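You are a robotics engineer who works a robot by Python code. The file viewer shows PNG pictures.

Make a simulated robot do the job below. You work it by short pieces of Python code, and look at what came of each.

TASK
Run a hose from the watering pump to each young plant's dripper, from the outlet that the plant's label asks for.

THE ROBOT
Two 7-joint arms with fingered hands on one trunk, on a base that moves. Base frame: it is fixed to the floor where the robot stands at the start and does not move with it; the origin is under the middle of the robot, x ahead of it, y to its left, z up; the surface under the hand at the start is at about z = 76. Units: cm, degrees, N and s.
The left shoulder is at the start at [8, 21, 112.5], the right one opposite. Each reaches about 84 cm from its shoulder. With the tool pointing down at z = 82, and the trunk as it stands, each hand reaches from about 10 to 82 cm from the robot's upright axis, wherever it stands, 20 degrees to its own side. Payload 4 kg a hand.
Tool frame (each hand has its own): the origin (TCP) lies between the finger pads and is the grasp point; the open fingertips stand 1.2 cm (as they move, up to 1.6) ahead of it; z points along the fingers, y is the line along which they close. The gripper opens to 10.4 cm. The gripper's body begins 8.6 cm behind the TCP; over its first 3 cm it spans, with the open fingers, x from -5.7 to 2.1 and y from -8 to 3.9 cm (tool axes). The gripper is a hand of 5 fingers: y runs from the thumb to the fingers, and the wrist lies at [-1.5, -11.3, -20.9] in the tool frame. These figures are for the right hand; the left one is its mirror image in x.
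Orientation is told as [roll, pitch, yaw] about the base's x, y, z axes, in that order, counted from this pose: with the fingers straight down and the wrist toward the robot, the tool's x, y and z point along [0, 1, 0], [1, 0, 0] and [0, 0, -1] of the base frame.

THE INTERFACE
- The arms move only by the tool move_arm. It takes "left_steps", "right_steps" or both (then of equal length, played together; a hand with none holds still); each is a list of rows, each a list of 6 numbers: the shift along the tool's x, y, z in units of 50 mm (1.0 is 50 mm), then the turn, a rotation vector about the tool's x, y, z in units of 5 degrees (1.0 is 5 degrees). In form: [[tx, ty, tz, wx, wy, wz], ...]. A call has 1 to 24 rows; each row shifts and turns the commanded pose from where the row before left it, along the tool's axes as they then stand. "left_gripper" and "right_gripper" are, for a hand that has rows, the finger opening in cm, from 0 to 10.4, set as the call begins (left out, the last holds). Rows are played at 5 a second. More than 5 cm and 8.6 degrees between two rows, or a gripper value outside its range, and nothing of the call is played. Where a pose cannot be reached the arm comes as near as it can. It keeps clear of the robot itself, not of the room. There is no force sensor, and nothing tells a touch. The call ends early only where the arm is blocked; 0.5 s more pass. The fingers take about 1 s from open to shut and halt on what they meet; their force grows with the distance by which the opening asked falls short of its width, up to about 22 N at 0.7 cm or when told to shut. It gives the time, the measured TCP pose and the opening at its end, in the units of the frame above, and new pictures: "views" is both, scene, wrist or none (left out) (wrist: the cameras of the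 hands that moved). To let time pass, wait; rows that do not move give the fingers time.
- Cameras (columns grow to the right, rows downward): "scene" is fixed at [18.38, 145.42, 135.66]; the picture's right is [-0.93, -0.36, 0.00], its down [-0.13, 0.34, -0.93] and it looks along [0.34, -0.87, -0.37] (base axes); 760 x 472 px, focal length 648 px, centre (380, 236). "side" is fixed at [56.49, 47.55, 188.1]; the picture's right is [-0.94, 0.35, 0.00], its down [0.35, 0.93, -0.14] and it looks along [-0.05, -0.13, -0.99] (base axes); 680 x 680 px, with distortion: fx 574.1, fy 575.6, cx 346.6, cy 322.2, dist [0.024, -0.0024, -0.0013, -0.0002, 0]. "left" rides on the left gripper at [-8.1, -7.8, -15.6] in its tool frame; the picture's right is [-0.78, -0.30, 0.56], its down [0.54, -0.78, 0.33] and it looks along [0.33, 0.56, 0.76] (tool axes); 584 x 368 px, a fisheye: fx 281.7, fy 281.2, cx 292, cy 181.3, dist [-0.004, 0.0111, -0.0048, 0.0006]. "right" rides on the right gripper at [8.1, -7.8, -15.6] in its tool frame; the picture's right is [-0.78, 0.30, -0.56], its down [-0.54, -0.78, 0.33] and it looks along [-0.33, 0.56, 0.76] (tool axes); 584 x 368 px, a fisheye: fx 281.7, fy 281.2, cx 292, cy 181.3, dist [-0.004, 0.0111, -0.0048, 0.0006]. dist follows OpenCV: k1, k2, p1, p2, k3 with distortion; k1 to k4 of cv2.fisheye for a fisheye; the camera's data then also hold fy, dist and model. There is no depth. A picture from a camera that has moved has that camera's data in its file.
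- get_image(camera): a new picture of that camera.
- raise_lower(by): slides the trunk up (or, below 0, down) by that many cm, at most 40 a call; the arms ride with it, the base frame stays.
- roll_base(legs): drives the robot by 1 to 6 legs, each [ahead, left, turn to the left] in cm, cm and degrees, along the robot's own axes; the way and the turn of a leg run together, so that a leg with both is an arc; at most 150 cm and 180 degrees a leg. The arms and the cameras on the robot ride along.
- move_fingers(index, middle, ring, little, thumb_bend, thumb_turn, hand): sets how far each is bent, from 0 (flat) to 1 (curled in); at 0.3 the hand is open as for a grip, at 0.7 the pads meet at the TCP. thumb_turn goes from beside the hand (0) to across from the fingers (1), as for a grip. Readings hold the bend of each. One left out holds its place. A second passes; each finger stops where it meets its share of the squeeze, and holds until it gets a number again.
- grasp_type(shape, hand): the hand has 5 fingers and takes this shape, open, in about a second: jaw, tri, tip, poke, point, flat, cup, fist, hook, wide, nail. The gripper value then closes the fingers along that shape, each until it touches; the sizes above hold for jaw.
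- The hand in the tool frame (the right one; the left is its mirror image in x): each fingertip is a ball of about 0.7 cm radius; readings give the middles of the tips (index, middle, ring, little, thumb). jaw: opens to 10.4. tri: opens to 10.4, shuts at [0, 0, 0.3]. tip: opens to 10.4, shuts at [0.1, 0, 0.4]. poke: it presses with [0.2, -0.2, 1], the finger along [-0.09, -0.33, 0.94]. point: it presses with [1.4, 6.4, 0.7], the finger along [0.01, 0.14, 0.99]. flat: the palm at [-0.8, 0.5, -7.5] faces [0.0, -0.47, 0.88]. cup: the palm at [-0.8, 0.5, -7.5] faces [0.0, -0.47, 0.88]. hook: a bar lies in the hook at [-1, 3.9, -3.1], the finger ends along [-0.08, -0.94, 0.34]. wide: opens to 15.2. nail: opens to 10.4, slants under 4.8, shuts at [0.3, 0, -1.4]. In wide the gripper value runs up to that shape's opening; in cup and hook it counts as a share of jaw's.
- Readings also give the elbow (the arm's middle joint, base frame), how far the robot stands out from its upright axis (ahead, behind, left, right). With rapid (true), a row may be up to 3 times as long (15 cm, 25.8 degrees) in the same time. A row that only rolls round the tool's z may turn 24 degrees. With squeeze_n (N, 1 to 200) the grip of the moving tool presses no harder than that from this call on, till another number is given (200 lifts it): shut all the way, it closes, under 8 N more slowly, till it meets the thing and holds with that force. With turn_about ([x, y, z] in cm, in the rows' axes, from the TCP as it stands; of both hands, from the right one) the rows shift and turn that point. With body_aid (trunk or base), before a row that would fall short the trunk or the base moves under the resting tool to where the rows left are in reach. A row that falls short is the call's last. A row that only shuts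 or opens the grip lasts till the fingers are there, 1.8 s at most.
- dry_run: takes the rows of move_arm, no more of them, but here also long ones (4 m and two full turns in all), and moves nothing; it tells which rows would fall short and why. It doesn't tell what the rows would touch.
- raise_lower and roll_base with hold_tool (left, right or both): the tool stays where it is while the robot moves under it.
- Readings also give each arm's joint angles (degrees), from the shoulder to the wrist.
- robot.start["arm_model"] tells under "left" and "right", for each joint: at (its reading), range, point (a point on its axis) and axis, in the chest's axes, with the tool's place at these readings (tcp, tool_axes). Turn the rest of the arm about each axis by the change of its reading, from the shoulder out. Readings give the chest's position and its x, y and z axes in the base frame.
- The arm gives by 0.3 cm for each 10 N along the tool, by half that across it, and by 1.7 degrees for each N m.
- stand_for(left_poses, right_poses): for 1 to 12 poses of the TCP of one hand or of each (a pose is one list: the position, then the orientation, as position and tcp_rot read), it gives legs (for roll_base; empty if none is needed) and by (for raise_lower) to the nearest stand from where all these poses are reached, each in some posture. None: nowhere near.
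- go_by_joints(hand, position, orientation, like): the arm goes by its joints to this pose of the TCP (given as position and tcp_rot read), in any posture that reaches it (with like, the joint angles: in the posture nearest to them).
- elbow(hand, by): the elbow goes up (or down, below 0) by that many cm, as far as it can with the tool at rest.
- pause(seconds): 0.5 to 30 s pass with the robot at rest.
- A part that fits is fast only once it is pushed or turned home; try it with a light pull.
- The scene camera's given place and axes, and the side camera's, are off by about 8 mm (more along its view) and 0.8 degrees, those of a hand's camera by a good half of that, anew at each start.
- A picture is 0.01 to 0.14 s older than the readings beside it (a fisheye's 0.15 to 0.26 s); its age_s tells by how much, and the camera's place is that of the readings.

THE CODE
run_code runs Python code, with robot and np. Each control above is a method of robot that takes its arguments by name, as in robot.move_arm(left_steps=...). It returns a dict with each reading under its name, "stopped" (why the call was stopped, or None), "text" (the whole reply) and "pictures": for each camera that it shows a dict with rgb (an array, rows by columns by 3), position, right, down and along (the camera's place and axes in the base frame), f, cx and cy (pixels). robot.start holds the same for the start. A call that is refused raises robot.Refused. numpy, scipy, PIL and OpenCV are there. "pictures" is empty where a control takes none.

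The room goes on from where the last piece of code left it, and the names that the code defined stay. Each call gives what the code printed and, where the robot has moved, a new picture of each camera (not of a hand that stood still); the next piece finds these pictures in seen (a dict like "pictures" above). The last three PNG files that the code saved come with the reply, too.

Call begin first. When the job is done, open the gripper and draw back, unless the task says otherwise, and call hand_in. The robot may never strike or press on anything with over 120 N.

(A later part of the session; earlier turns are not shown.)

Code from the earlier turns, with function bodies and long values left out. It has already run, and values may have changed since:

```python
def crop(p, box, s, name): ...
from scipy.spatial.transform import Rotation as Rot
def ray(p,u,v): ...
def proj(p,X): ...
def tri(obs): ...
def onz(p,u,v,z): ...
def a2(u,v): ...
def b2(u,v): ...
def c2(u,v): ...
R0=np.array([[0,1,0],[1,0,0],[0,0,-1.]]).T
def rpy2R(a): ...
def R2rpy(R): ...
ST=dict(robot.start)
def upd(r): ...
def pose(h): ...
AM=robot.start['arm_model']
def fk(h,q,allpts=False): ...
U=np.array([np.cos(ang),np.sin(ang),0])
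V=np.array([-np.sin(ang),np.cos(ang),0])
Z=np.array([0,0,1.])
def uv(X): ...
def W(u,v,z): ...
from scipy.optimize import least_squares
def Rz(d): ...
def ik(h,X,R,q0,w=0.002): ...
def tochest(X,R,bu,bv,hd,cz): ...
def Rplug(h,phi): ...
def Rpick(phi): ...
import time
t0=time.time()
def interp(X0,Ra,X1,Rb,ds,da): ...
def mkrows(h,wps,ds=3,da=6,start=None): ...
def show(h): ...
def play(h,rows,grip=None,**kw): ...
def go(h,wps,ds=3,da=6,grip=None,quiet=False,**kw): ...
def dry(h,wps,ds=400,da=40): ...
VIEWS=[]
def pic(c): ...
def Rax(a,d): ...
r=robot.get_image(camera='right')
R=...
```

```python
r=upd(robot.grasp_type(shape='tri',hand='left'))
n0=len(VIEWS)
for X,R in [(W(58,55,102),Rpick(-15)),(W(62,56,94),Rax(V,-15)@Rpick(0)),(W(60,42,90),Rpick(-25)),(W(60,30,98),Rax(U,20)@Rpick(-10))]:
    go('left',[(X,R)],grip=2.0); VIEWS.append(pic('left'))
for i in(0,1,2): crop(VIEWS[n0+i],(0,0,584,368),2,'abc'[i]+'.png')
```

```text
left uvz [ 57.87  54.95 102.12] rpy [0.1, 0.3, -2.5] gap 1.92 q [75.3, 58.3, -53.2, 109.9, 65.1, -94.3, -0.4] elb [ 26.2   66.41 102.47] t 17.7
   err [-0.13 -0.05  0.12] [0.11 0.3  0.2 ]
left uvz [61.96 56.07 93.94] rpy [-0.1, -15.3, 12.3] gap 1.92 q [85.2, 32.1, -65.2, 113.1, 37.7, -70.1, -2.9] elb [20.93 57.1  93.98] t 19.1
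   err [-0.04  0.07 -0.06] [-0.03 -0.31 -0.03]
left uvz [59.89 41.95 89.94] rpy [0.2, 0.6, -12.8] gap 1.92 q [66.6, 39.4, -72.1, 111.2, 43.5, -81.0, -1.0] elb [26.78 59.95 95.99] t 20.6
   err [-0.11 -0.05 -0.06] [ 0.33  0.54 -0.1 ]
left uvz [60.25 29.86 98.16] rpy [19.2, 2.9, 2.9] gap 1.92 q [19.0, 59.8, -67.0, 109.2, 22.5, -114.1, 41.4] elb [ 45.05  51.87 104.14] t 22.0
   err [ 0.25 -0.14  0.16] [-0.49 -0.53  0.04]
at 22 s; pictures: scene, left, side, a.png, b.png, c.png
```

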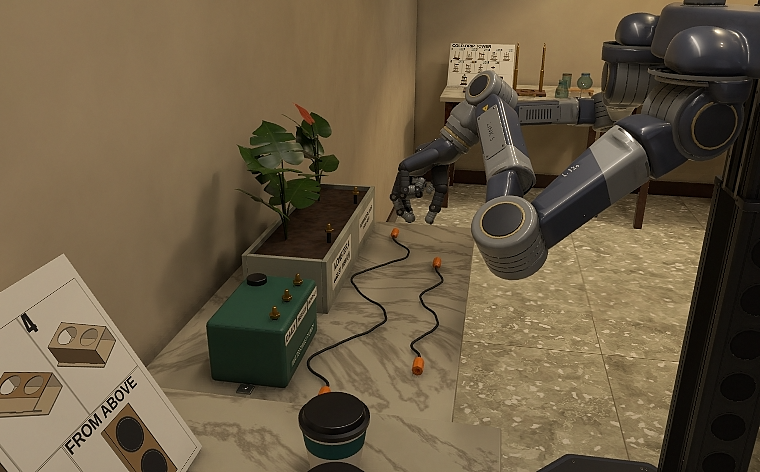

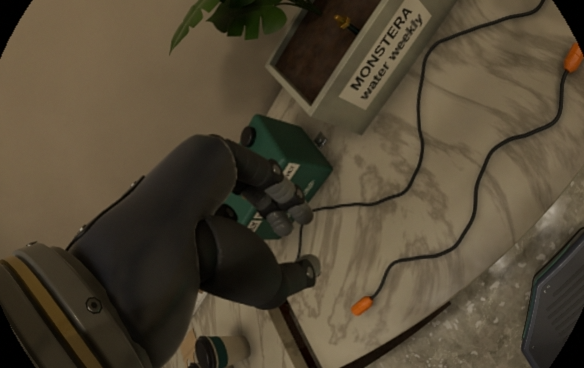

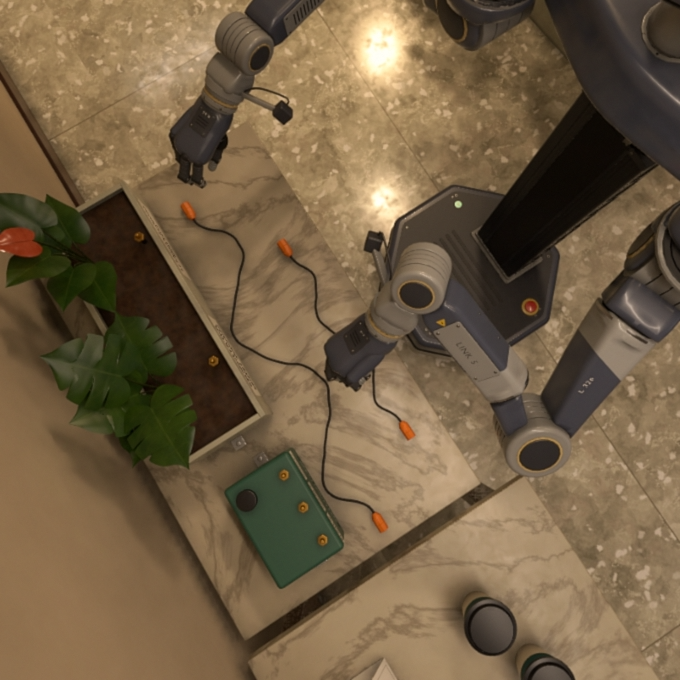

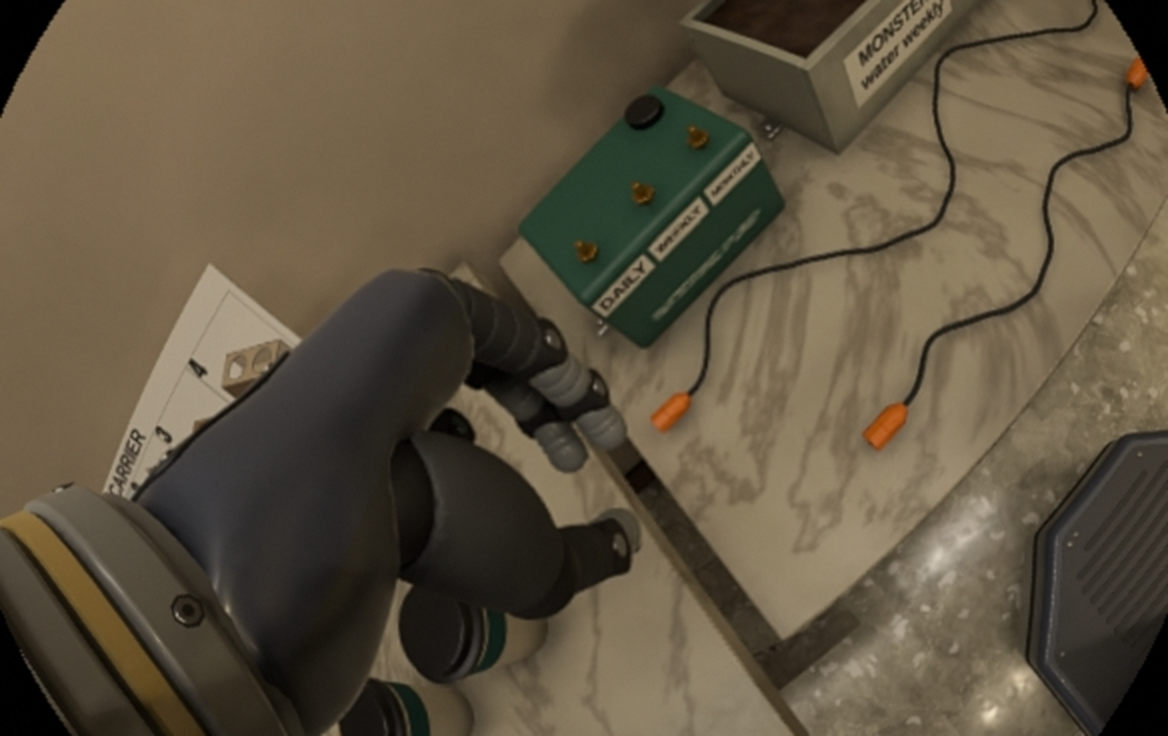

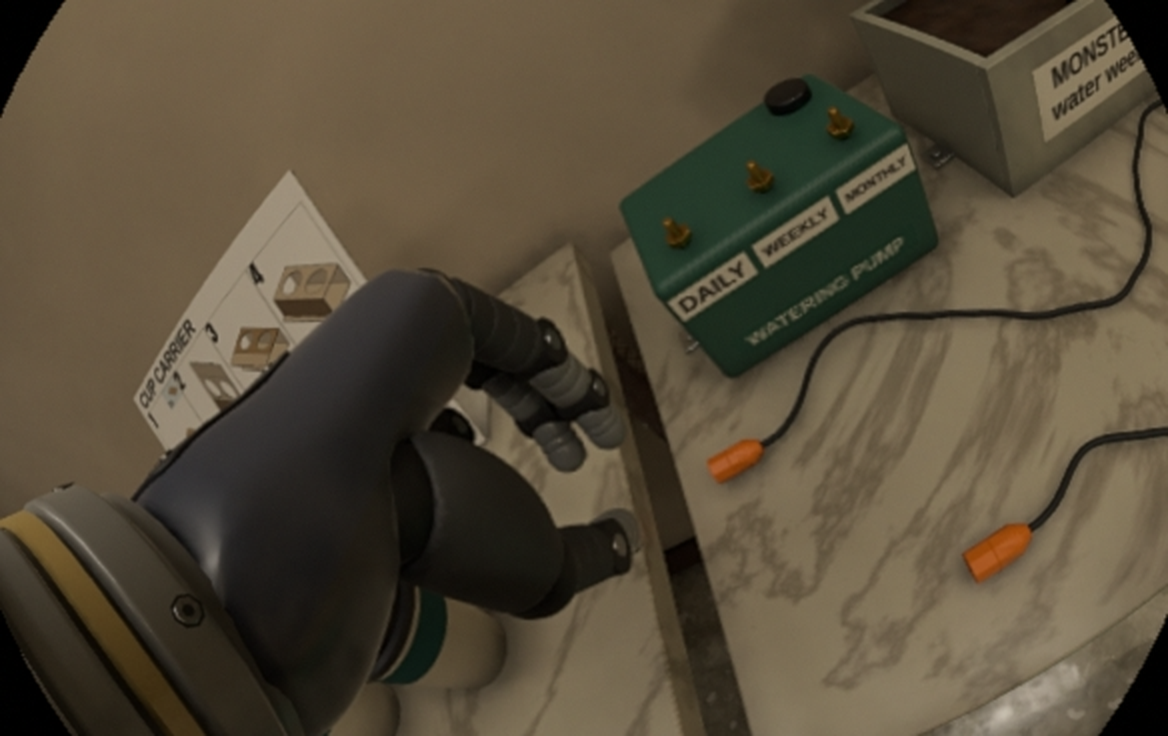

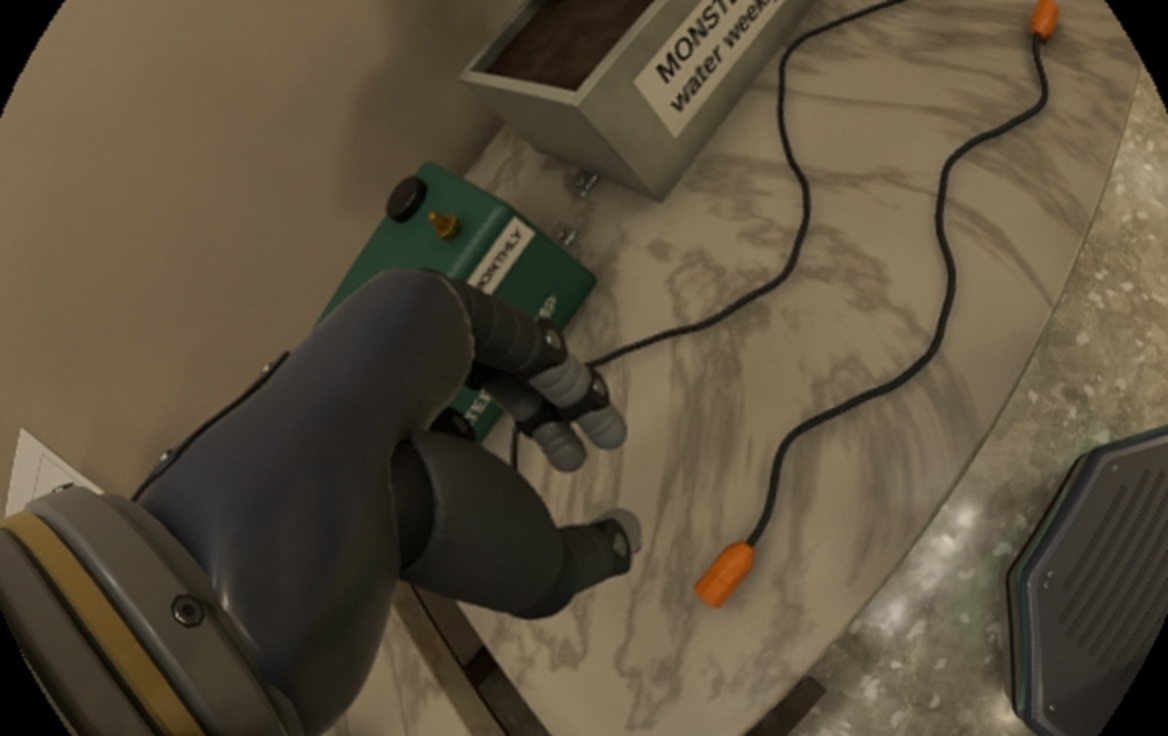

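```python
for phi in(0,-20,-40):
    print('left',phi); dry('left',[(W(60,44,92),Rpick(0)),(W(66,44,98),Rplug('left',phi)),(W(80.4,44.6,92),Rplug('left',phi))],ds=10,da=10)
for phi in(0,20,40):
    print('right',phi); dry('right',[(W(60,1,92),Rpick(0)),(W(66,8,98),Rplug('right',phi)),(W(80.4,15,92),Rplug('right',phi))],ds=10,da=10)
```

```text
left 0
left hand would fall short: row 18 (row 18: joint 1 at its end (1 is at the shoulder); short by 6.5 cm and 0.0 degrees; another posture of the arm reaches the last pose; with body_aid the robot looks for a place from which the rows are in reach)
left fingertips at the last pose, as now bent (base frame): [[68.8, 62.6, 92.9], [68.8, 62.6, 91.1], [63.4, 59.0, 89.6], [63.0, 58.8, 88.4], [69.4, 59.2, 92.0]]
left -20
left hand would fall short: row 16 (row 16: joint 1 at its end (1 is at the shoulder); short by 6.1 cm and 0.0 degrees; another posture of the arm reaches the last pose; with body_aid the robot looks for a place from which the rows are in reach)
left fingertips at the last pose, as now bent (base frame): [[69.4, 62.5, 93.0], [69.4, 62.5, 91.2], [63.1, 60.9, 89.6], [62.6, 60.9, 88.4], [68.8, 59.0, 92.0]]
left -40
every row is in reach
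left fingertips at the last pose, as now bent (base frame): [[69.9, 62.2, 93.0], [69.9, 62.2, 91.2], [63.5, 62.8, 89.6], [63.0, 63.0, 88.4], [68.2, 59.1, 92.1]]
right 0
right hand would fall short: row 17 (row 17: joint 1 at its end (1 is at the shoulder); short by 5.2 cm and 0.0 degrees; another posture of the arm reaches the last pose; with body_aid the robot looks for a place from which the rows are in reach)
right fingertips at the last pose, as now bent (base frame): [[76.1, 30.3, 92.8], [76.1, 30.3, 91.0], [69.8, 31.4, 89.4], [69.1, 31.4, 88.2], [75.3, 33.7, 91.9]]
right 20
right hand would fall short: row 16 (row 16: joint 1, 7 at its end (1 is at the shoulder); short by 8.6 cm and 0.0 degrees; another posture of the arm reaches the last pose; with body_aid the robot looks for a place from which the rows are in reach)
right fingertips at the last pose, as now bent (base frame): [[76.6, 30.7, 92.8], [76.6, 30.7, 91.0], [70.3, 29.6, 89.4], [69.7, 29.3, 88.2], [74.7, 33.6, 91.9]]
right 40
right hand would fall short: row 16 (row 16: joint 1 at its end (1 is at the shoulder); short by 4.6 cm and 0.0 degrees; another posture of the arm reaches the last pose; with body_aid the robot looks for a place from which the rows are in reach)
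right fingertips at the last pose, as now bent (base frame): [[77.0, 31.2, 92.8], [77.0, 31.2, 91.0], [71.5, 28.0, 89.5], [71.0, 27.5, 88.3], [74.2, 33.3, 91.9]]
at 22 s; pictures: scene, side
```

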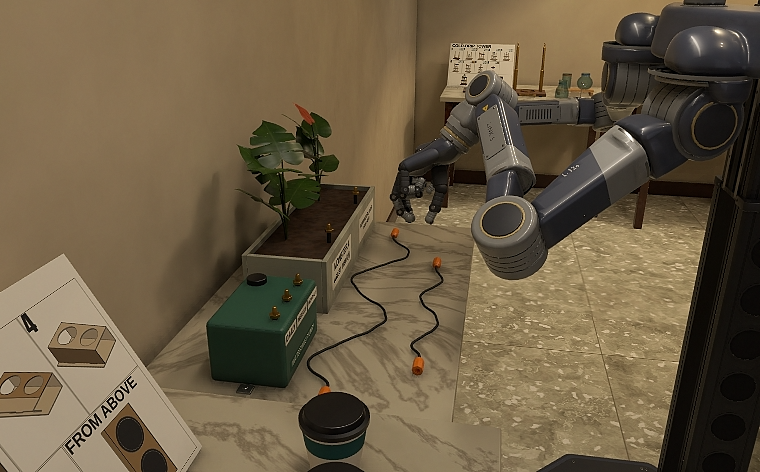

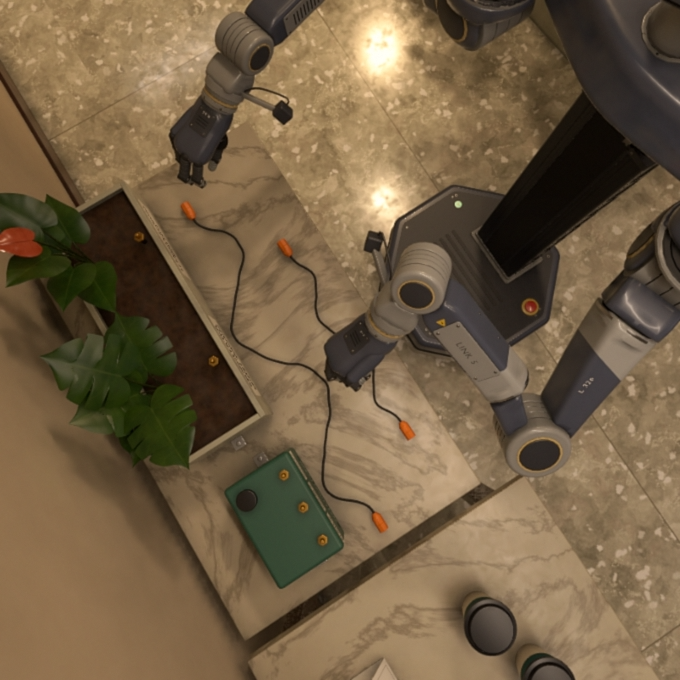

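```python
def chest():
    return np.array(ST['chest position']), np.array(ST['chest axes']).T
def FK(h,q):
    c,Rc=chest(); X,R,pts,ax=fk(h,q,True); return Rc@X+c,Rc@R,(Rc@pts.T).T+c
def IK(h,X,R,q0,wq=0.0):
    c,Rc=chest(); Xc=Rc.T@(X-c); Rr=Rc.T@R
    rg=np.array(AM[h]['range']); q0=np.clip(np.array(q0,float),rg[:,0]+1,rg[:,1]-1)
    def f(q):
        x,r=fk(h,q); return np.r_[x-Xc,20*Rot.from_matrix(r@Rr.T).as_rotvec(),0.001*(q-q0)]
    s=least_squares(f,q0,bounds=(rg[:,0],rg[:,1]),max_nfev=60)
    return s.x,np.linalg.norm(s.fun[:6])
def jpath(h,qa,qb,n=6):
    for s in np.linspace(0,1,n+1):
        q=np.array(qa)*(1-s)+np.array(qb)*s; X,R,pts=FK(h,q)
        print('  ',uv(X).round(1),'x',uv(R[:,0]),'z',uv(R[:,2]),'elb',uv(pts[3]).round(0),'wr',uv(pts[5]).round(0))
for h,X in(('right',W(60,-2,97)),('left',W(60,44,97))):
    print(h,FK(h,ST[h+'_joint angles'])[0],pose(h)[0])
    q,e=IK(h,X,Rpick(0),[0,10,0,115,0,-80,0]); print(q,e)
    jpath(h,ST[h+'_joint angles'],q)
```

```text
right [65.39 -0.17 89.93] [65.61  0.01 89.88]
[   4.71   27.71    2.21  118.04    3.22 -108.92   -5.05] 0.00016199332119351905
   [ 63.9 -14.1  89.9] x [-0.33  0.94 -0.08] z [ 0.26  0.01 -0.97] elb [ 20. -28. 108.] wr [ 49. -20. 107.]
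   [68.6 -7.4 96.6] x [-0.44  0.88 -0.2 ] z [ 0.37 -0.03 -0.93] elb [ 26. -26. 104.] wr [ 52. -14. 113.]
   [ 70.7  -2.9 102.2] x [-0.44  0.86 -0.27] z [ 0.45 -0.05 -0.89] elb [ 31. -22. 101.] wr [ 53.  -9. 117.]
   [ 70.8  -0.9 105.5] x [-0.38  0.89 -0.27] z [ 0.47 -0.07 -0.88] elb [ 35. -17.  98.] wr [ 52.  -6. 120.]
   [ 69.2  -0.6 105.4] x [-0.28  0.94 -0.19] z [ 0.4  -0.07 -0.91] elb [ 36. -11.  96.] wr [ 51.  -4. 121.]
   [ 65.8  -1.3 102.2] x [-0.16  0.98 -0.09] z [ 0.24 -0.04 -0.97] elb [36. -6. 94.] wr [ 50.  -4. 120.]
   [60. -2. 97.] x [ 0.  1. -0.] z [ 0.  0. -1.] elb [34. -1. 92.] wr [ 49.  -3. 118.]
left [52.19 41.94 98.32] [52.51 42.01 98.16]
[   5.62   27.44    2.81  117.91    4.18 -108.63   -5.78] 0.00016192212672947804
   [59.9 29.9 98.3] x [0.17 0.93 0.33] z [ 0.01  0.33 -0.94] elb [ 45.  52. 104.] wr [ 49.  26. 119.]
   [ 60.7  29.2 100.2] x [0.2  0.95 0.23] z [ 0.03  0.22 -0.97] elb [ 44.  50. 101.] wr [ 49.  28. 121.]
   [ 61.4  30.  101.5] x [0.2  0.97 0.14] z [ 0.05  0.13 -0.99] elb [42. 49. 99.] wr [ 50.  31. 122.]
   [ 62.   32.2 101.9] x [0.18 0.98 0.07] z [ 0.06  0.06 -1.  ] elb [40. 47. 97.] wr [ 50.  34. 122.]
   [ 62.2  35.4 101.2] x [0.13 0.99 0.02] z [ 0.05  0.02 -1.  ] elb [38. 45. 95.] wr [ 50.  38. 122.]
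   [61.6 39.4 99.5] x [ 0.07  1.   -0.  ] z [ 0.04 -0.   -1.  ] elb [36. 44. 93.] wr [ 50.  42. 120.]
   [60. 44. 97.] x [ 0.  1. -0.] z [ 0.  0. -1.] elb [33. 43. 92.] wr [ 49.  46. 118.]
at 22 s; pictures: none, as the robot has not moved
```

```python
def gj(h,X,R,like):
    r=upd(robot.go_by_joints(hand=h,position=[float(a) for a in X],orientation=[float(a) for a in R2rpy(R)],like=[float(a) for a in like]))
    if r['stopped']: print('STOPPED',r['stopped'])
    show(h); return r
gj('left',W(60,44,97),Rpick(0),[5.6,27.4,2.8,118,4,-108,-6]); VIEWS.append(pic('left'))
gj('right',W(60,-2,97),Rpick(0),[4.7,27.7,2.2,118,3,-109,-5]); VIEWS.append(pic('right'))
for phi in(0,-20,-40):
    print('left',phi); dry('left',[(W(60,44,88),Rpick(0)),(W(66,44,98),Rplug('left',phi)),(W(80.4,44.6,92),Rplug('left',phi))],ds=10,da=10)
for phi in(0,20,40):
    print('right',phi); dry('right',[(W(60,1,88),Rpick(0)),(W(66,8,98),Rplug('right',phi)),(W(80.4,15,92),Rplug('right',phi))],ds=10,da=10)
```

```text
left uvz [60.02 43.98 97.05] rpy [0.2, -0.1, 12.4] gap 1.92 q [-45.3, 52.9, 68.3, 118.5, -31.3, -99.4, -45.6] elb [ 36.99  23.99 100.63] t 27.0
Traceback (most recent call last):
  File "code10", line 7, in <module>
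    gj('right',W(60,-2,97),Rpick(0),[4.7,27.7,2.2,118,3,-109,-5]); VIEWS.append(pic('right'))
    ~~^^^^^^^^^^^^^^^^^^^^^^^^^^^^^^^^^^^^^^^^^^^^^^^^^^^^^^^^^^^
  File "code10", line 3, in gj
    r=upd(robot.go_by_joints(hand=h,position=[float(a) for a in X],orientation=[float(a) for a in R2rpy(R)],like=[float(a) for a in like]))
          ~~~~~~~~~~~~~~~~~~^^^^^^^^^^^^^^^^^^^^^^^^^^^^^^^^^^^^^^^^^^^^^^^^^^^^^^^^^^^^^^^^^^^^^^^^^^^^^^^^^^^^^^^^^^^^^^^^^^^^^^^^^^^^^^
Refused: it found no way there; nothing moved
at 27 s; pictures: scene, left, side
```

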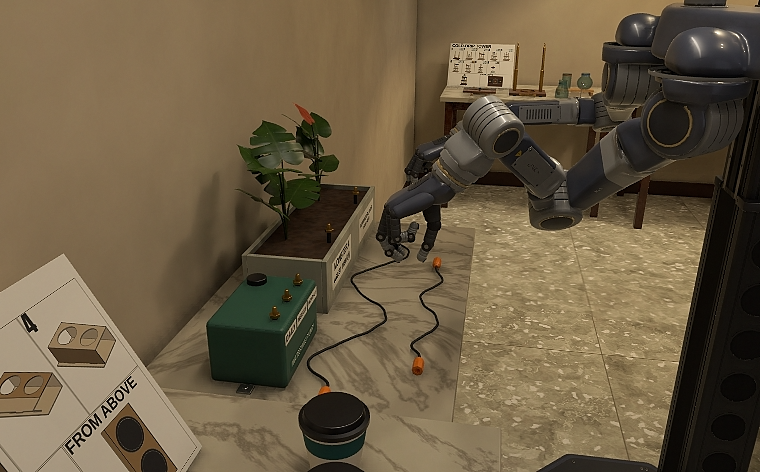

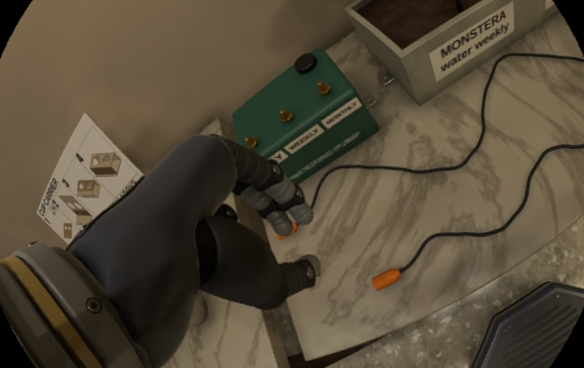

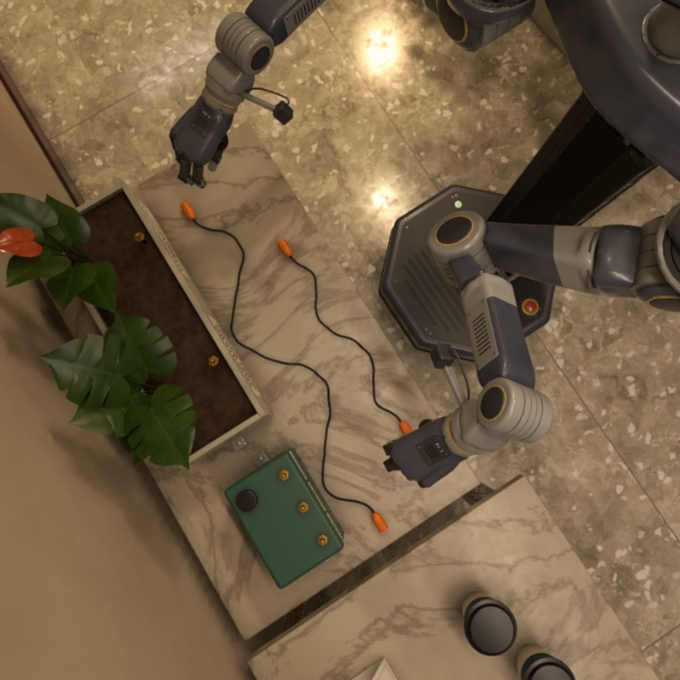

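```python
for phi in(0,-20,-40):
    print('left',phi); dry('left',[(W(60,44,88),Rpick(0)),(W(66,44,98),Rplug('left',phi)),(W(80.4,44.6,92),Rplug('left',phi))],ds=10,da=10)
X,R=W(62,-8,94),Rax(V,-20)@Rpick(0)
q,e=IK('right',X,R,[20,10,0,115,0,-70,0]); print(q,e); jpath('right',ST['right_joint angles'],q)
try:
    gj('right',X,R,q); VIEWS.append(pic('right'))
except robot.Refused as ex: print(ex)
```

```text
left 0
every row is in reach
left fingertips at the last pose, as now bent (base frame): [[69.1, 62.4, 92.8], [69.1, 62.4, 91.0], [63.7, 58.8, 89.4], [63.2, 58.6, 88.2], [69.7, 59.0, 91.9]]
left -20
every row is in reach
left fingertips at the last pose, as now bent (base frame): [[69.7, 62.3, 92.8], [69.6, 62.3, 91.0], [63.4, 60.7, 89.4], [62.9, 60.7, 88.2], [69.1, 58.8, 91.9]]
left -40
every row is in reach
left fingertips at the last pose, as now bent (base frame): [[70.2, 62.0, 92.8], [70.2, 62.0, 91.0], [63.8, 62.7, 89.4], [63.3, 62.8, 88.2], [68.5, 59.0, 91.9]]
[ 21.85   8.29  -0.   120.54  18.83 -74.65 -17.65] 0.000174025307736025
   [ 63.9 -14.2  89.9] x [-0.33  0.94 -0.08] z [ 0.26  0.01 -0.97] elb [ 20. -28. 108.] wr [ 49. -20. 107.]
   [69.  -7.  97.3] x [-0.42  0.9  -0.15] z [ 0.44  0.06 -0.9 ] elb [ 25. -25. 103.] wr [ 51. -14. 112.]
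   [ 71.   -2.8 103.3] x [-0.41  0.89 -0.17] z [ 0.56  0.1  -0.82] elb [ 28. -21.  98.] wr [ 52. -11. 115.]
   [ 71.3  -1.7 106.2] x [-0.35  0.92 -0.15] z [ 0.62  0.12 -0.77] elb [ 30. -15.  95.] wr [ 51. -10. 116.]
   [ 70.1  -2.8 105.3] x [-0.26  0.96 -0.08] z [ 0.61  0.1  -0.78] elb [ 30. -10.  92.] wr [ 49.  -9. 115.]
   [ 67.3  -5.1 100.8] x [-0.14  0.99 -0.01] z [ 0.52  0.06 -0.85] elb [27. -5. 90.] wr [ 47.  -9. 113.]
   [62. -8. 94.] x [0. 1. 0.] z [ 0.34 -0.   -0.94] elb [24. -1. 89.] wr [ 44.  -9. 110.]
right uvz [62.04 -8.1  94.02] rpy [0.2, -20.0, 12.1] gap 2.02 q [-45.6, 34.1, 84.9, 120.6, 7.6, -82.4, -49.9] elb [31.8  13.39 94.19] t 33.5
at 33 s; pictures: scene, right, side
```

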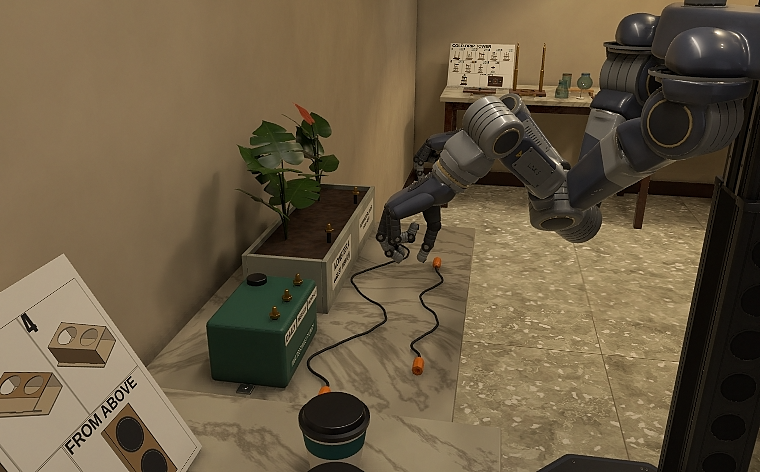

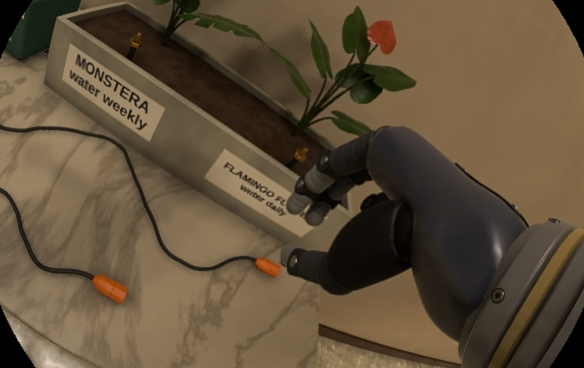

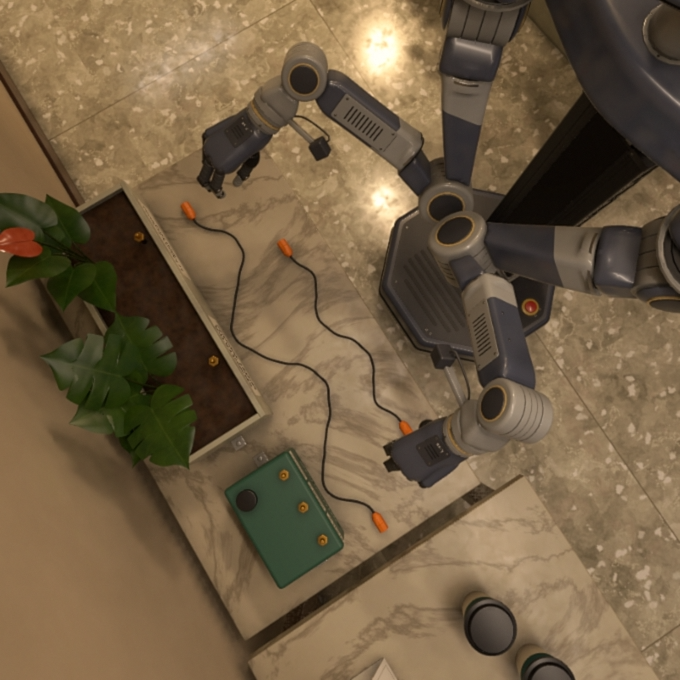

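```python
r=upd(robot.elbow(hand='left',by=-7.5)); print(r['stopped']); show('left')
r=upd(robot.elbow(hand='right',by=-4.5)); print(r['stopped']); show('right')
for phi in(0,20,40):
    print('right',phi); dry('right',[(W(60,1,88),Rpick(0)),(W(66,8,98),Rplug('right',phi)),(W(80.4,15,92),Rplug('right',phi))],ds=10,da=10)
for phi in(0,-20,-40):
    print('left',phi); dry('left',[(W(60,44,88),Rpick(0)),(W(66,44,98),Rplug('left',phi)),(W(80.4,44.6,92),Rplug('left',phi))],ds=10,da=10)
```

```text
None
left uvz [59.95 44.21 96.91] rpy [0.1, 0.0, 12.4] gap 1.92 q [-25.2, 33.7, 39.1, 118.6, -11.8, -108.2, -23.1] elb [34.39 34.15 93.88] t 34.7
None
right uvz [61.96 -7.96 93.97] rpy [0.1, -20.0, 12.2] gap 2.02 q [-34.8, 16.9, 64.9, 120.5, 14.8, -78.9, -32.2] elb [26.87  5.74 90.8 ] t 35.8
right 0
every row is in reach
right fingertips at the last pose, as now bent (base frame): [[76.1, 30.2, 92.9], [76.1, 30.2, 91.1], [69.9, 31.3, 89.5], [69.1, 31.2, 88.3], [75.3, 33.6, 92.0]]
right 20
every row is in reach
right fingertips at the last pose, as now bent (base frame): [[76.6, 30.6, 92.9], [76.6, 30.6, 91.1], [70.4, 29.4, 89.5], [69.7, 29.1, 88.3], [74.7, 33.5, 91.9]]
right 40
every row is in reach
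right fingertips at the last pose, as now bent (base frame): [[77.0, 31.0, 92.9], [77.0, 31.0, 91.1], [71.5, 27.8, 89.5], [71.0, 27.3, 88.3], [74.2, 33.1, 92.0]]
left 0
every row is in reach
left fingertips at the last pose, as now bent (base frame): [[69.1, 62.3, 92.9], [69.1, 62.3, 91.1], [63.8, 58.7, 89.5], [63.3, 58.5, 88.3], [69.8, 58.9, 92.0]]
left -20
every row is in reach
left fingertips at the last pose, as now bent (base frame): [[69.7, 62.2, 92.8], [69.7, 62.2, 91.0], [63.4, 60.6, 89.5], [62.9, 60.6, 88.3], [69.1, 58.7, 92.0]]
left -40
every row is in reach
left fingertips at the last pose, as now bent (base frame): [[70.2, 61.9, 92.9], [70.2, 61.9, 91.1], [63.8, 62.6, 89.5], [63.3, 62.7, 88.3], [68.5, 58.9, 92.0]]
at 36 s; pictures: scene, side
```

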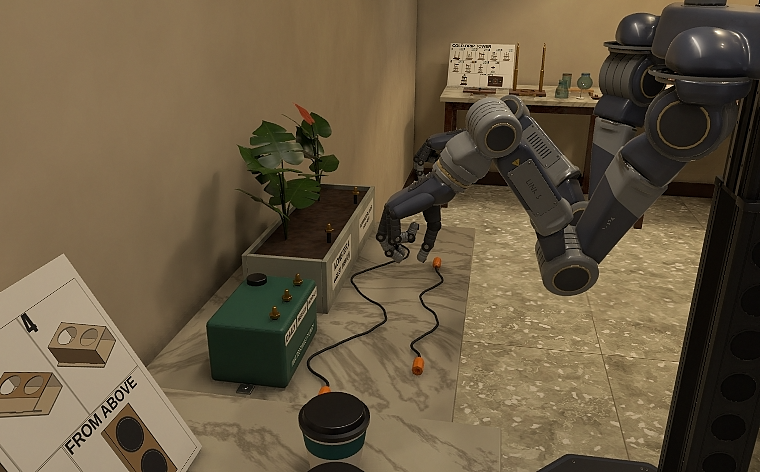

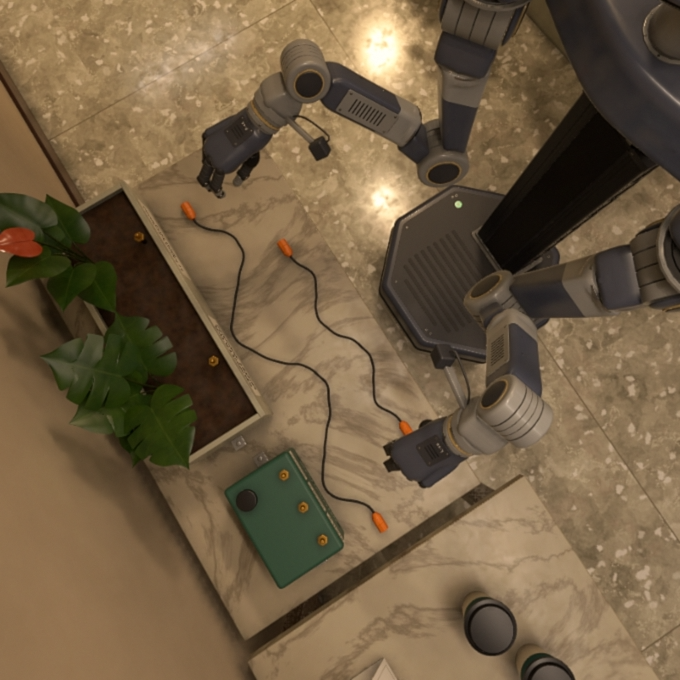

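```python
go('left',[(W(60,44,90),Rpick(0))]); VIEWS.append(pic('left'))
go('left',[(W(66,44,98),Rplug('left',-15))]); VIEWS.append(pic('left'))
go('left',[(W(73,47,93),Rplug('left',-15))]); VIEWS.append(pic('left'))
crop(VIEWS[-1],(0,0,584,368),2,'a.png')
```

```text
left uvz [59.92 43.92 90.11] rpy [0.0, 0.1, 12.4] gap 1.92 q [-30.5, 19.3, 43.5, 115.8, -3.8, -93.8, -17.1] elb [27.88 36.47 90.94] t 37.4
   err [-0.08 -0.08  0.11] [-0.02  0.1   0.1 ]
left uvz [66.03 43.97 97.88] rpy [-89.7, -0.1, 87.2] gap 1.92 q [8.2, -11.7, -14.7, 109.0, -78.6, -28.9, 163.5] elb [13.33 41.43 90.77] t 41.6
   err [ 0.03 -0.03 -0.12] [ 0.11  0.29 -0.1 ]
left uvz [73.07 47.05 93.03] rpy [-90.3, 0.2, 87.4] gap 1.92 q [102.4, -23.3, -79.6, 89.3, -19.1, 5.0, 86.5] elb [22.29 29.73 91.94] t 46.6
   err [0.07 0.05 0.03] [-0.21 -0.29  0.1 ]
at 47 s; pictures: scene, left, side, a.png
```

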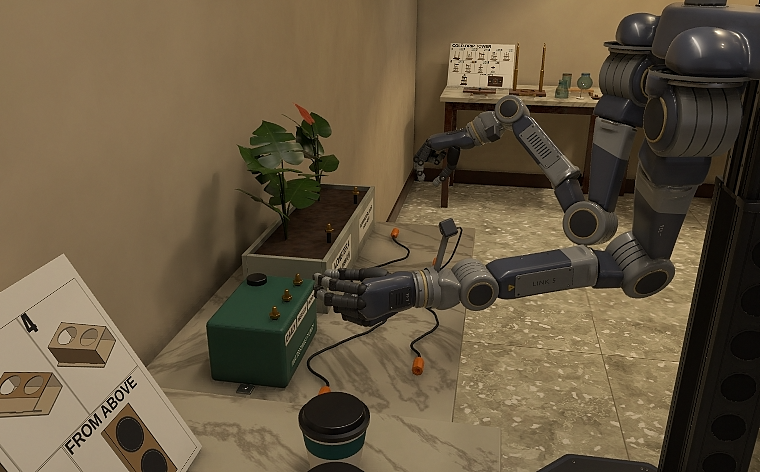

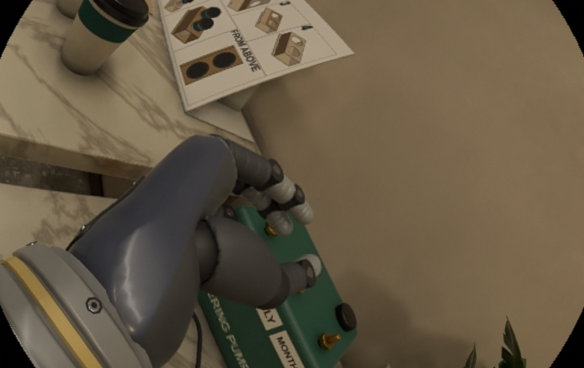

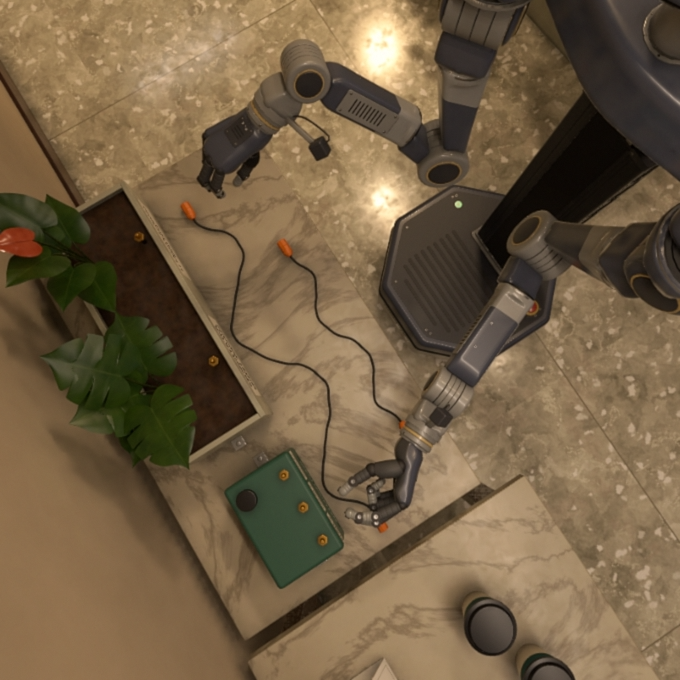

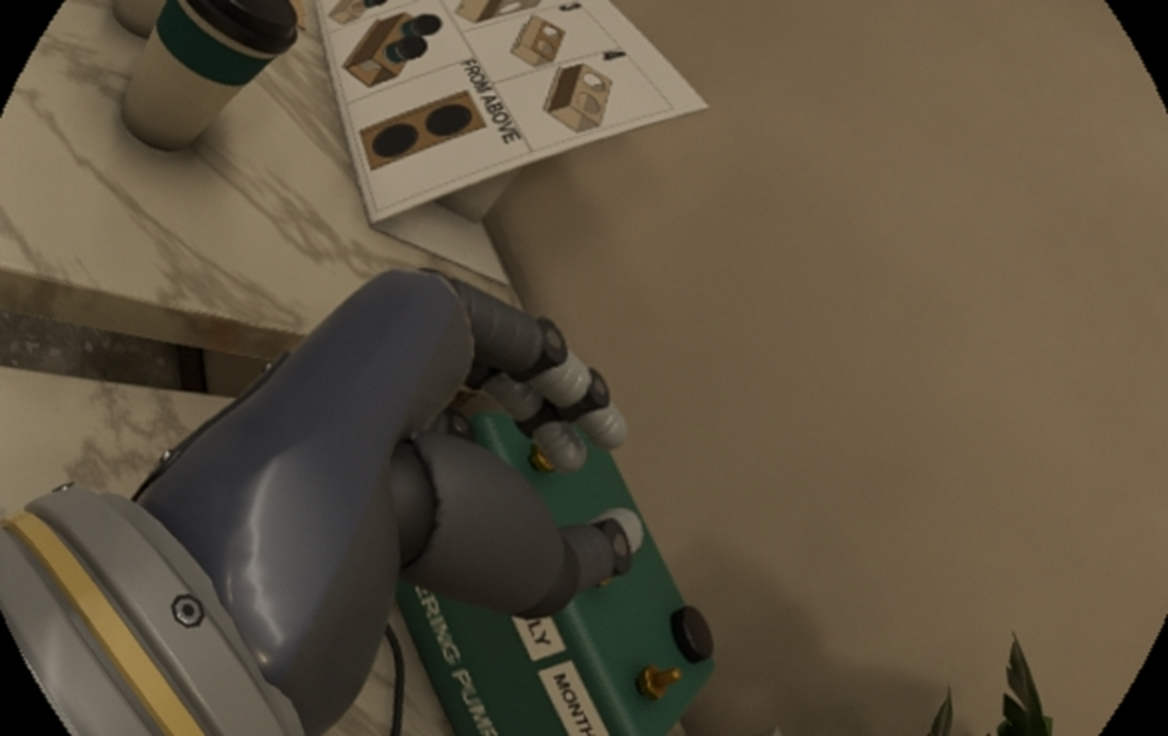

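```python
def IKc(h,X,R,q0,bu,bv,cz,hd=12.3):
    Xc,Rr=tochest(X,R,bu,bv,hd,cz)
    q=np.array(q0,float)
    for it in range(15):
        x,r,pts,ax=fk(h,q,True)
        e=np.r_[Xc-x,20*Rot.from_matrix(Rr@r.T).as_rotvec()]
        if np.linalg.norm(e)<0.01: break
        J=np.r_[np.cross(ax,x-pts).T,20*ax.T]
        dq=J.T@np.linalg.solve(J@J.T+0.5*np.eye(6),e)
        q+=np.degrees(dq)*min(1,0.3/max(abs(dq).max(),1e-9))
    return q,np.linalg.norm(e),pts[3]+[bu,bv,cz]
def sim(h,wps,q0,bu,bv,cz):
    q,e,el=IKc(h,*wps[0],q0,bu,bv,cz);q,e,el=IKc(h,*wps[0],q,bu,bv,cz); print('   ',q.round(0),el.round(0))
    for a,b in zip(wps[:-1],wps[1:]):
        for X,R in interp(*a,*b,2,4): q,e,el=IKc(h,X,R,q,bu,bv,cz)
        print('   ',q.round(0),round(e,2),el.round(0))
for bu,cz in((13.3,107),(13.3,102),(8,107)):
    print(bu,cz)
    for h,p,n,phi in(('left',(58,44.7),(80.4,44.6),-25),('left',(72,55.8),(80.4,51),-25),('right',(58,1),(80.4,15),25),('right',(71,-16),(80.4,-11.3),25)):
        print(' ',h,p)
        sim(h,[(W(*p,76.3),Rpick(0)),(W(*p,84),Rpick(0)),(W(72,n[1],96),Rplug(h,phi)),(W(*n,90),Rplug(h,phi))],[0,20,0,110,0,-90,0],bu,21,cz)
```

```text
13.3 107
  left (58, 44.7)
    [  6.  10.   4. 117.   5. -91.  -8.] [25. 42. 77.]
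    [   6.   25.    4.  121.    5. -109.   -7.] 0.0 [32. 43. 79.]
    [-18.   9.  22. 113. -14. -32.  99.] 0.0 [24. 40. 77.]
    [-17.  19.  24.  88. -20. -17. 102.] 0.0 [29. 39. 78.]
  left (72, 55.8)
    [ 16.  37.   8.  79.   9. -82. -22.] [37. 46. 82.]
    [ 16.  46.   7.  82.   8. -94. -20.] 0.0 [41. 47. 85.]
    [-21.  14.  42. 110.  15. -33.  68.] 0.0 [26. 39. 78.]
    [-14.  23.  36.  87.  22. -18.  56.] 0.0 [31. 38. 79.]
  right (58, 1)
    [  0.  10.   0. 118.   0. -91.  -1.] [24. -0. 77.]
    [   0.   24.    0.  122.    0. -109.   -1.] 0.0 [32. -0. 79.]
    [-33.  17.   2. 103. -62. -51. 140.] 0.0 [27.  4. 78.]
    [-28.  25.   4.  80. -72. -38. 156.] 0.0 [31.  5. 79.]
  right (71, -16)
    [ 18.  37.   9.  80.  10. -83. -25.] [37. -5. 82.]
    [ 19.  46.   8.  83.   9. -95. -23.] 0.0 [40. -6. 85.]
    [-19.  16.  44. 109.  22. -35.  61.] 0.0 [27.  3. 78.]
    [-12.  24.  37.  86.  30. -21.  47.] 0.0 [31.  3. 79.]
13.3 102
  left (58, 44.7)
    [   6.   19.    4.  120.    5. -103.   -8.] [29. 43. 73.]
    [   7.   36.    4.  121.    5. -120.   -7.] 0.0 [37. 44. 77.]
    [-26.  19.  34. 116.  -9. -42.  87.] 0.0 [28. 37. 73.]
    [-23.  25.  34.  94. -11. -25.  86.] 0.0 [31. 36. 74.]
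  left (72, 55.8)
    [ 16.  43.   8.  82.   9. -90. -21.] [39. 47. 79.]
    [  17.   53.    7.   82.    8. -100.  -19.] 0.0 [43. 48. 82.]
    [-24.  24.  48. 114.  12. -45.  63.] 0.0 [31. 36. 74.]
    [-20.  29.  44.  92.  16. -28.  56.] 0.0 [33. 36. 75.]
  right (58, 1)
    [   0.   19.    0.  121.    0. -103.   -1.] [29. -0. 73.]
    [   0.   36.    0.  122.    0. -120.   -1.] 0.0 [37. -0. 76.]
    [-39.  24.   9. 106. -57. -54. 127.] 0.0 [29.  7. 74.]
    [-33.  29.  12.  85. -64. -39. 141.] 0.0 [32.  7. 75.]
  right (71, -16)
    [ 18.  43.   9.  82.  10. -91. -24.] [39. -6. 79.]
    [  19.   53.    8.   83.    9. -101.  -21.] 0.0 [43. -7. 82.]
    [-22.  27.  50. 113.  17. -47.  57.] 0.0 [32.  6. 75.]
    [-18.  31.  46.  91.  22. -30.  48.] 0.0 [34.  6. 76.]
8 107
  left (58, 44.7)
    [  5.  19.   3. 106.   4. -89.  -7.] [24. 42. 78.]
    [   6.   31.    3.  110.    4. -104.   -7.] 0.0 [30. 43. 80.]
    [-25.  21.  33. 101. -11. -29.  88.] 0.0 [24. 37. 78.]
    [-20.  31.  33.  76. -12. -12.  86.] 0.0 [29. 36. 80.]
  left (72, 55.8)
    [ 15.  46.   7.  65.   8. -76. -21.] [35. 47. 85.]
    [ 15.  54.   6.  68.   7. -86. -19.] 0.0 [38. 48. 88.]
    [-22.  25.  45. 100.  15. -32.  59.] 0.0 [26. 36. 79.]
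    [-11.  33.  35.  74.  26. -15.  47.] 0.0 [30. 38. 81.]
  right (58, 1)
    [  0.  19.   0. 107.   0. -89.  -1.] [24. -0. 78.]
    [   0.   31.    0.  110.    0. -104.   -1.] 0.0 [29. -0. 80.]
    [-38.  25.  15.  92. -63. -42. 137.] 0.0 [24.  7. 79.]
    [-31.  34.  15.  67. -81. -31. 159.] 0.0 [29.  8. 81.]
  right (71, -16)
    [ 17.  46.   8.  66.   9. -77. -24.] [35. -6. 85.]
    [ 17.  53.   7.  69.   8. -88. -21.] 0.0 [38. -7. 87.]
    [-19.  27.  46.  98.  21. -33.  53.] 0.0 [27.  5. 80.]
    [ -9.  34.  36.  73.  34. -17.  38.] 0.0 [31.  3. 81.]
at 47 s; pictures: none, as the robot has not moved
```

```python
go('left',[(W(68,46,104),Rplug('left',-15))])
go('right',[(W(66,-8,105),Rax(V,-35)@Rpick(0))])
r=upd(robot.raise_lower(by=-12)); print(r['stopped'],ST['chest position']); show('left'); show('right')
VIEWS.append(pic('right'))
X,R=W(68,46,95),Rax(V,-35)@Rpick(0)
q,e=IK('left',X,R,[0,20,0,110,0,-70,0]); print(q,e); jpath('left',ST['left_joint angles'],q)
```

```text
left uvz [ 68.07  45.81 103.87] rpy [-90.2, 0.3, 87.4] gap 1.92 q [86.7, -25.4, -73.2, 115.0, -23.5, -15.5, 88.6] elb [18.57 28.67 92.47] t 48.1
   err [ 0.07 -0.19 -0.13] [-0.31 -0.19  0.1 ]
right uvz [ 65.95  -7.85 105.04] rpy [-0.4, -34.8, 12.5] gap 2.02 q [-25.8, 32.5, 56.6, 122.9, 13.8, -81.1, -36.9] elb [34.56  8.22 93.45] t 49.3
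   err [-0.05  0.15  0.04] [-0.36  0.12 -0.03]
None [8.93, 23.25, 107.67]
left uvz [67.98 45.93 91.95] rpy [-90.3, 0.2, 87.4] gap 1.92 q [86.7, -25.6, -72.9, 114.8, -22.9, -15.0, 87.9] elb [19.02 28.91 80.84] t 51.3
right uvz [65.83 -8.   93.12] rpy [-0.2, -34.9, 12.6] gap 2.02 q [-26.6, 32.5, 57.7, 122.9, 13.9, -80.8, -37.4] elb [34.37  8.4  81.71] t 51.3
[  8.76  24.88   5.01 121.04  12.38 -75.11  -9.33] 0.00012537441965375417
   [67.8 45.5 92.2] x [ 0.01 -0.   -1.  ] z [ 0.97 -0.26  0.01] elb [19. 28. 81.] wr [45. 40. 91.]
   [66.7 47.  86.5] x [-0.25  0.27 -0.93] z [ 0.91 -0.27 -0.32] elb [17. 33. 79.] wr [43. 43. 90.]
   [66.  49.1 84. ] x [-0.38  0.53 -0.76] z [ 0.8  -0.22 -0.56] elb [17. 37. 78.] wr [43. 45. 91.]
   [66.1 50.7 84.5] x [-0.41  0.73 -0.54] z [ 0.69 -0.14 -0.71] elb [19. 41. 78.] wr [44. 47. 93.]
   [66.9 50.9 87.1] x [-0.34  0.88 -0.33] z [ 0.61 -0.06 -0.79] elb [23. 44. 78.] wr [45. 48. 97.]
   [67.7 49.3 90.9] x [-0.2   0.97 -0.15] z [ 0.57 -0.01 -0.82] elb [27. 44. 78.] wr [ 46.  48. 101.]
   [68. 46. 95.] x [-0.  1.  0.] z [ 0.57 -0.   -0.82] elb [32. 43. 80.] wr [ 47.  48. 106.]
at 51 s; pictures: scene, right, left, side
```

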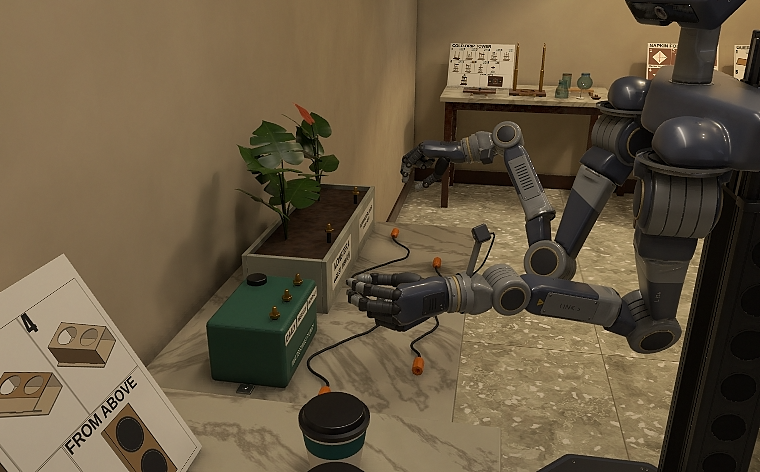

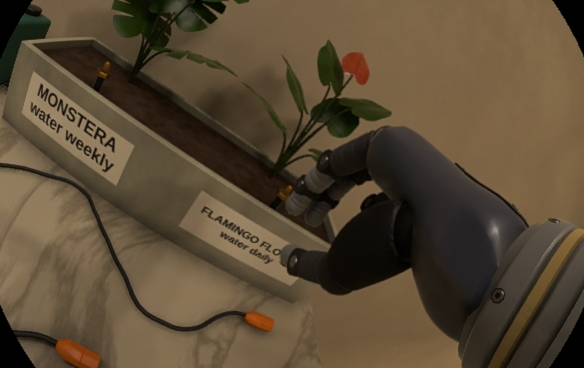

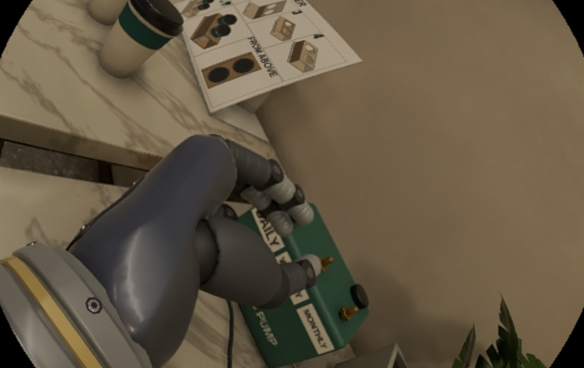

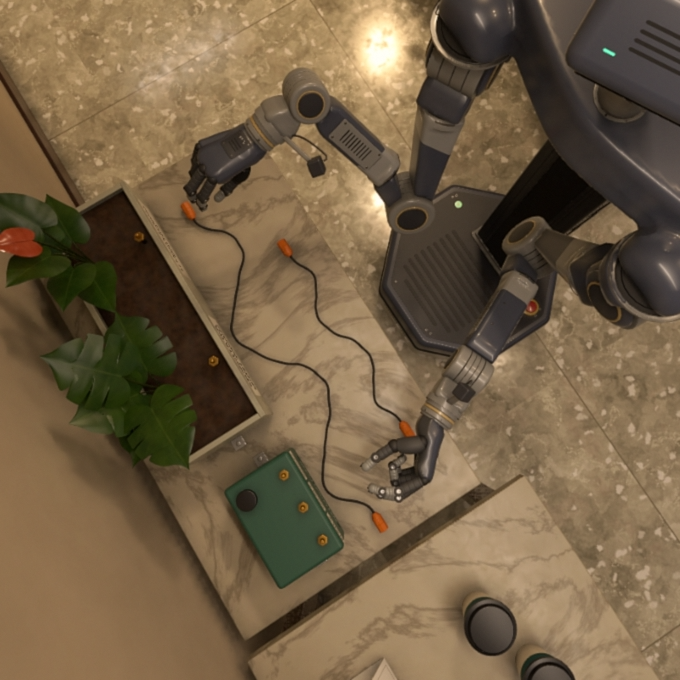

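```python
VIEWS.append(pic('left'))
go('left',[(W(68,46,100),Rplug('left',-15))])
X,R=W(68,46,97),Rax(V,-35)@Rpick(0)
q,e=IK('left',X,R,[0,20,0,110,0,-70,0]); print(q,e); jpath('left',ST['left_joint angles'],q)
try:
    gj('left',X,R,q); VIEWS.append(pic('left'))
except robot.Refused as ex: print(ex)
```

```text
left uvz [ 68.02  45.86 100.  ] rpy [-89.6, -0.4, 86.9] gap 1.92 q [106.5, -33.9, -94.3, 123.5, -16.7, -31.6, 69.7] elb [24.11 25.59 82.69] t 52.3
   err [ 0.02 -0.14  0.  ] [ 0.42  0.38 -0.4 ]
[  8.94  29.74   4.9  121.    11.96 -79.84  -8.49] 0.00013079761166874448
   [ 67.7  45.6 100.2] x [-0.    0.01 -1.  ] z [ 0.96 -0.26 -0.  ] elb [24. 25. 83.] wr [45. 40. 99.]
   [66.  44.  89.5] x [-0.3   0.29 -0.91] z [ 0.86 -0.33 -0.39] elb [19. 29. 80.] wr [43. 41. 95.]
   [63.8 45.6 83.6] x [-0.43  0.57 -0.7 ] z [ 0.69 -0.28 -0.66] elb [18. 35. 78.] wr [42. 44. 93.]
   [63.3 48.4 82.7] x [-0.42  0.79 -0.45] z [ 0.56 -0.16 -0.81] elb [19. 40. 78.] wr [43. 46. 95.]
   [64.6 50.1 85.7] x [-0.32  0.92 -0.24] z [ 0.51 -0.04 -0.86] elb [23. 44. 78.] wr [44. 48. 98.]
   [66.6 49.3 91. ] x [-0.18  0.98 -0.09] z [ 0.52  0.02 -0.85] elb [28. 45. 79.] wr [ 46.  48. 103.]
   [68. 46. 97.] x [-0.  1. -0.] z [ 0.57  0.   -0.82] elb [34. 44. 81.] wr [ 47.  48. 108.]
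it found no way there; nothing moved
at 52 s; pictures: scene, left, side
```

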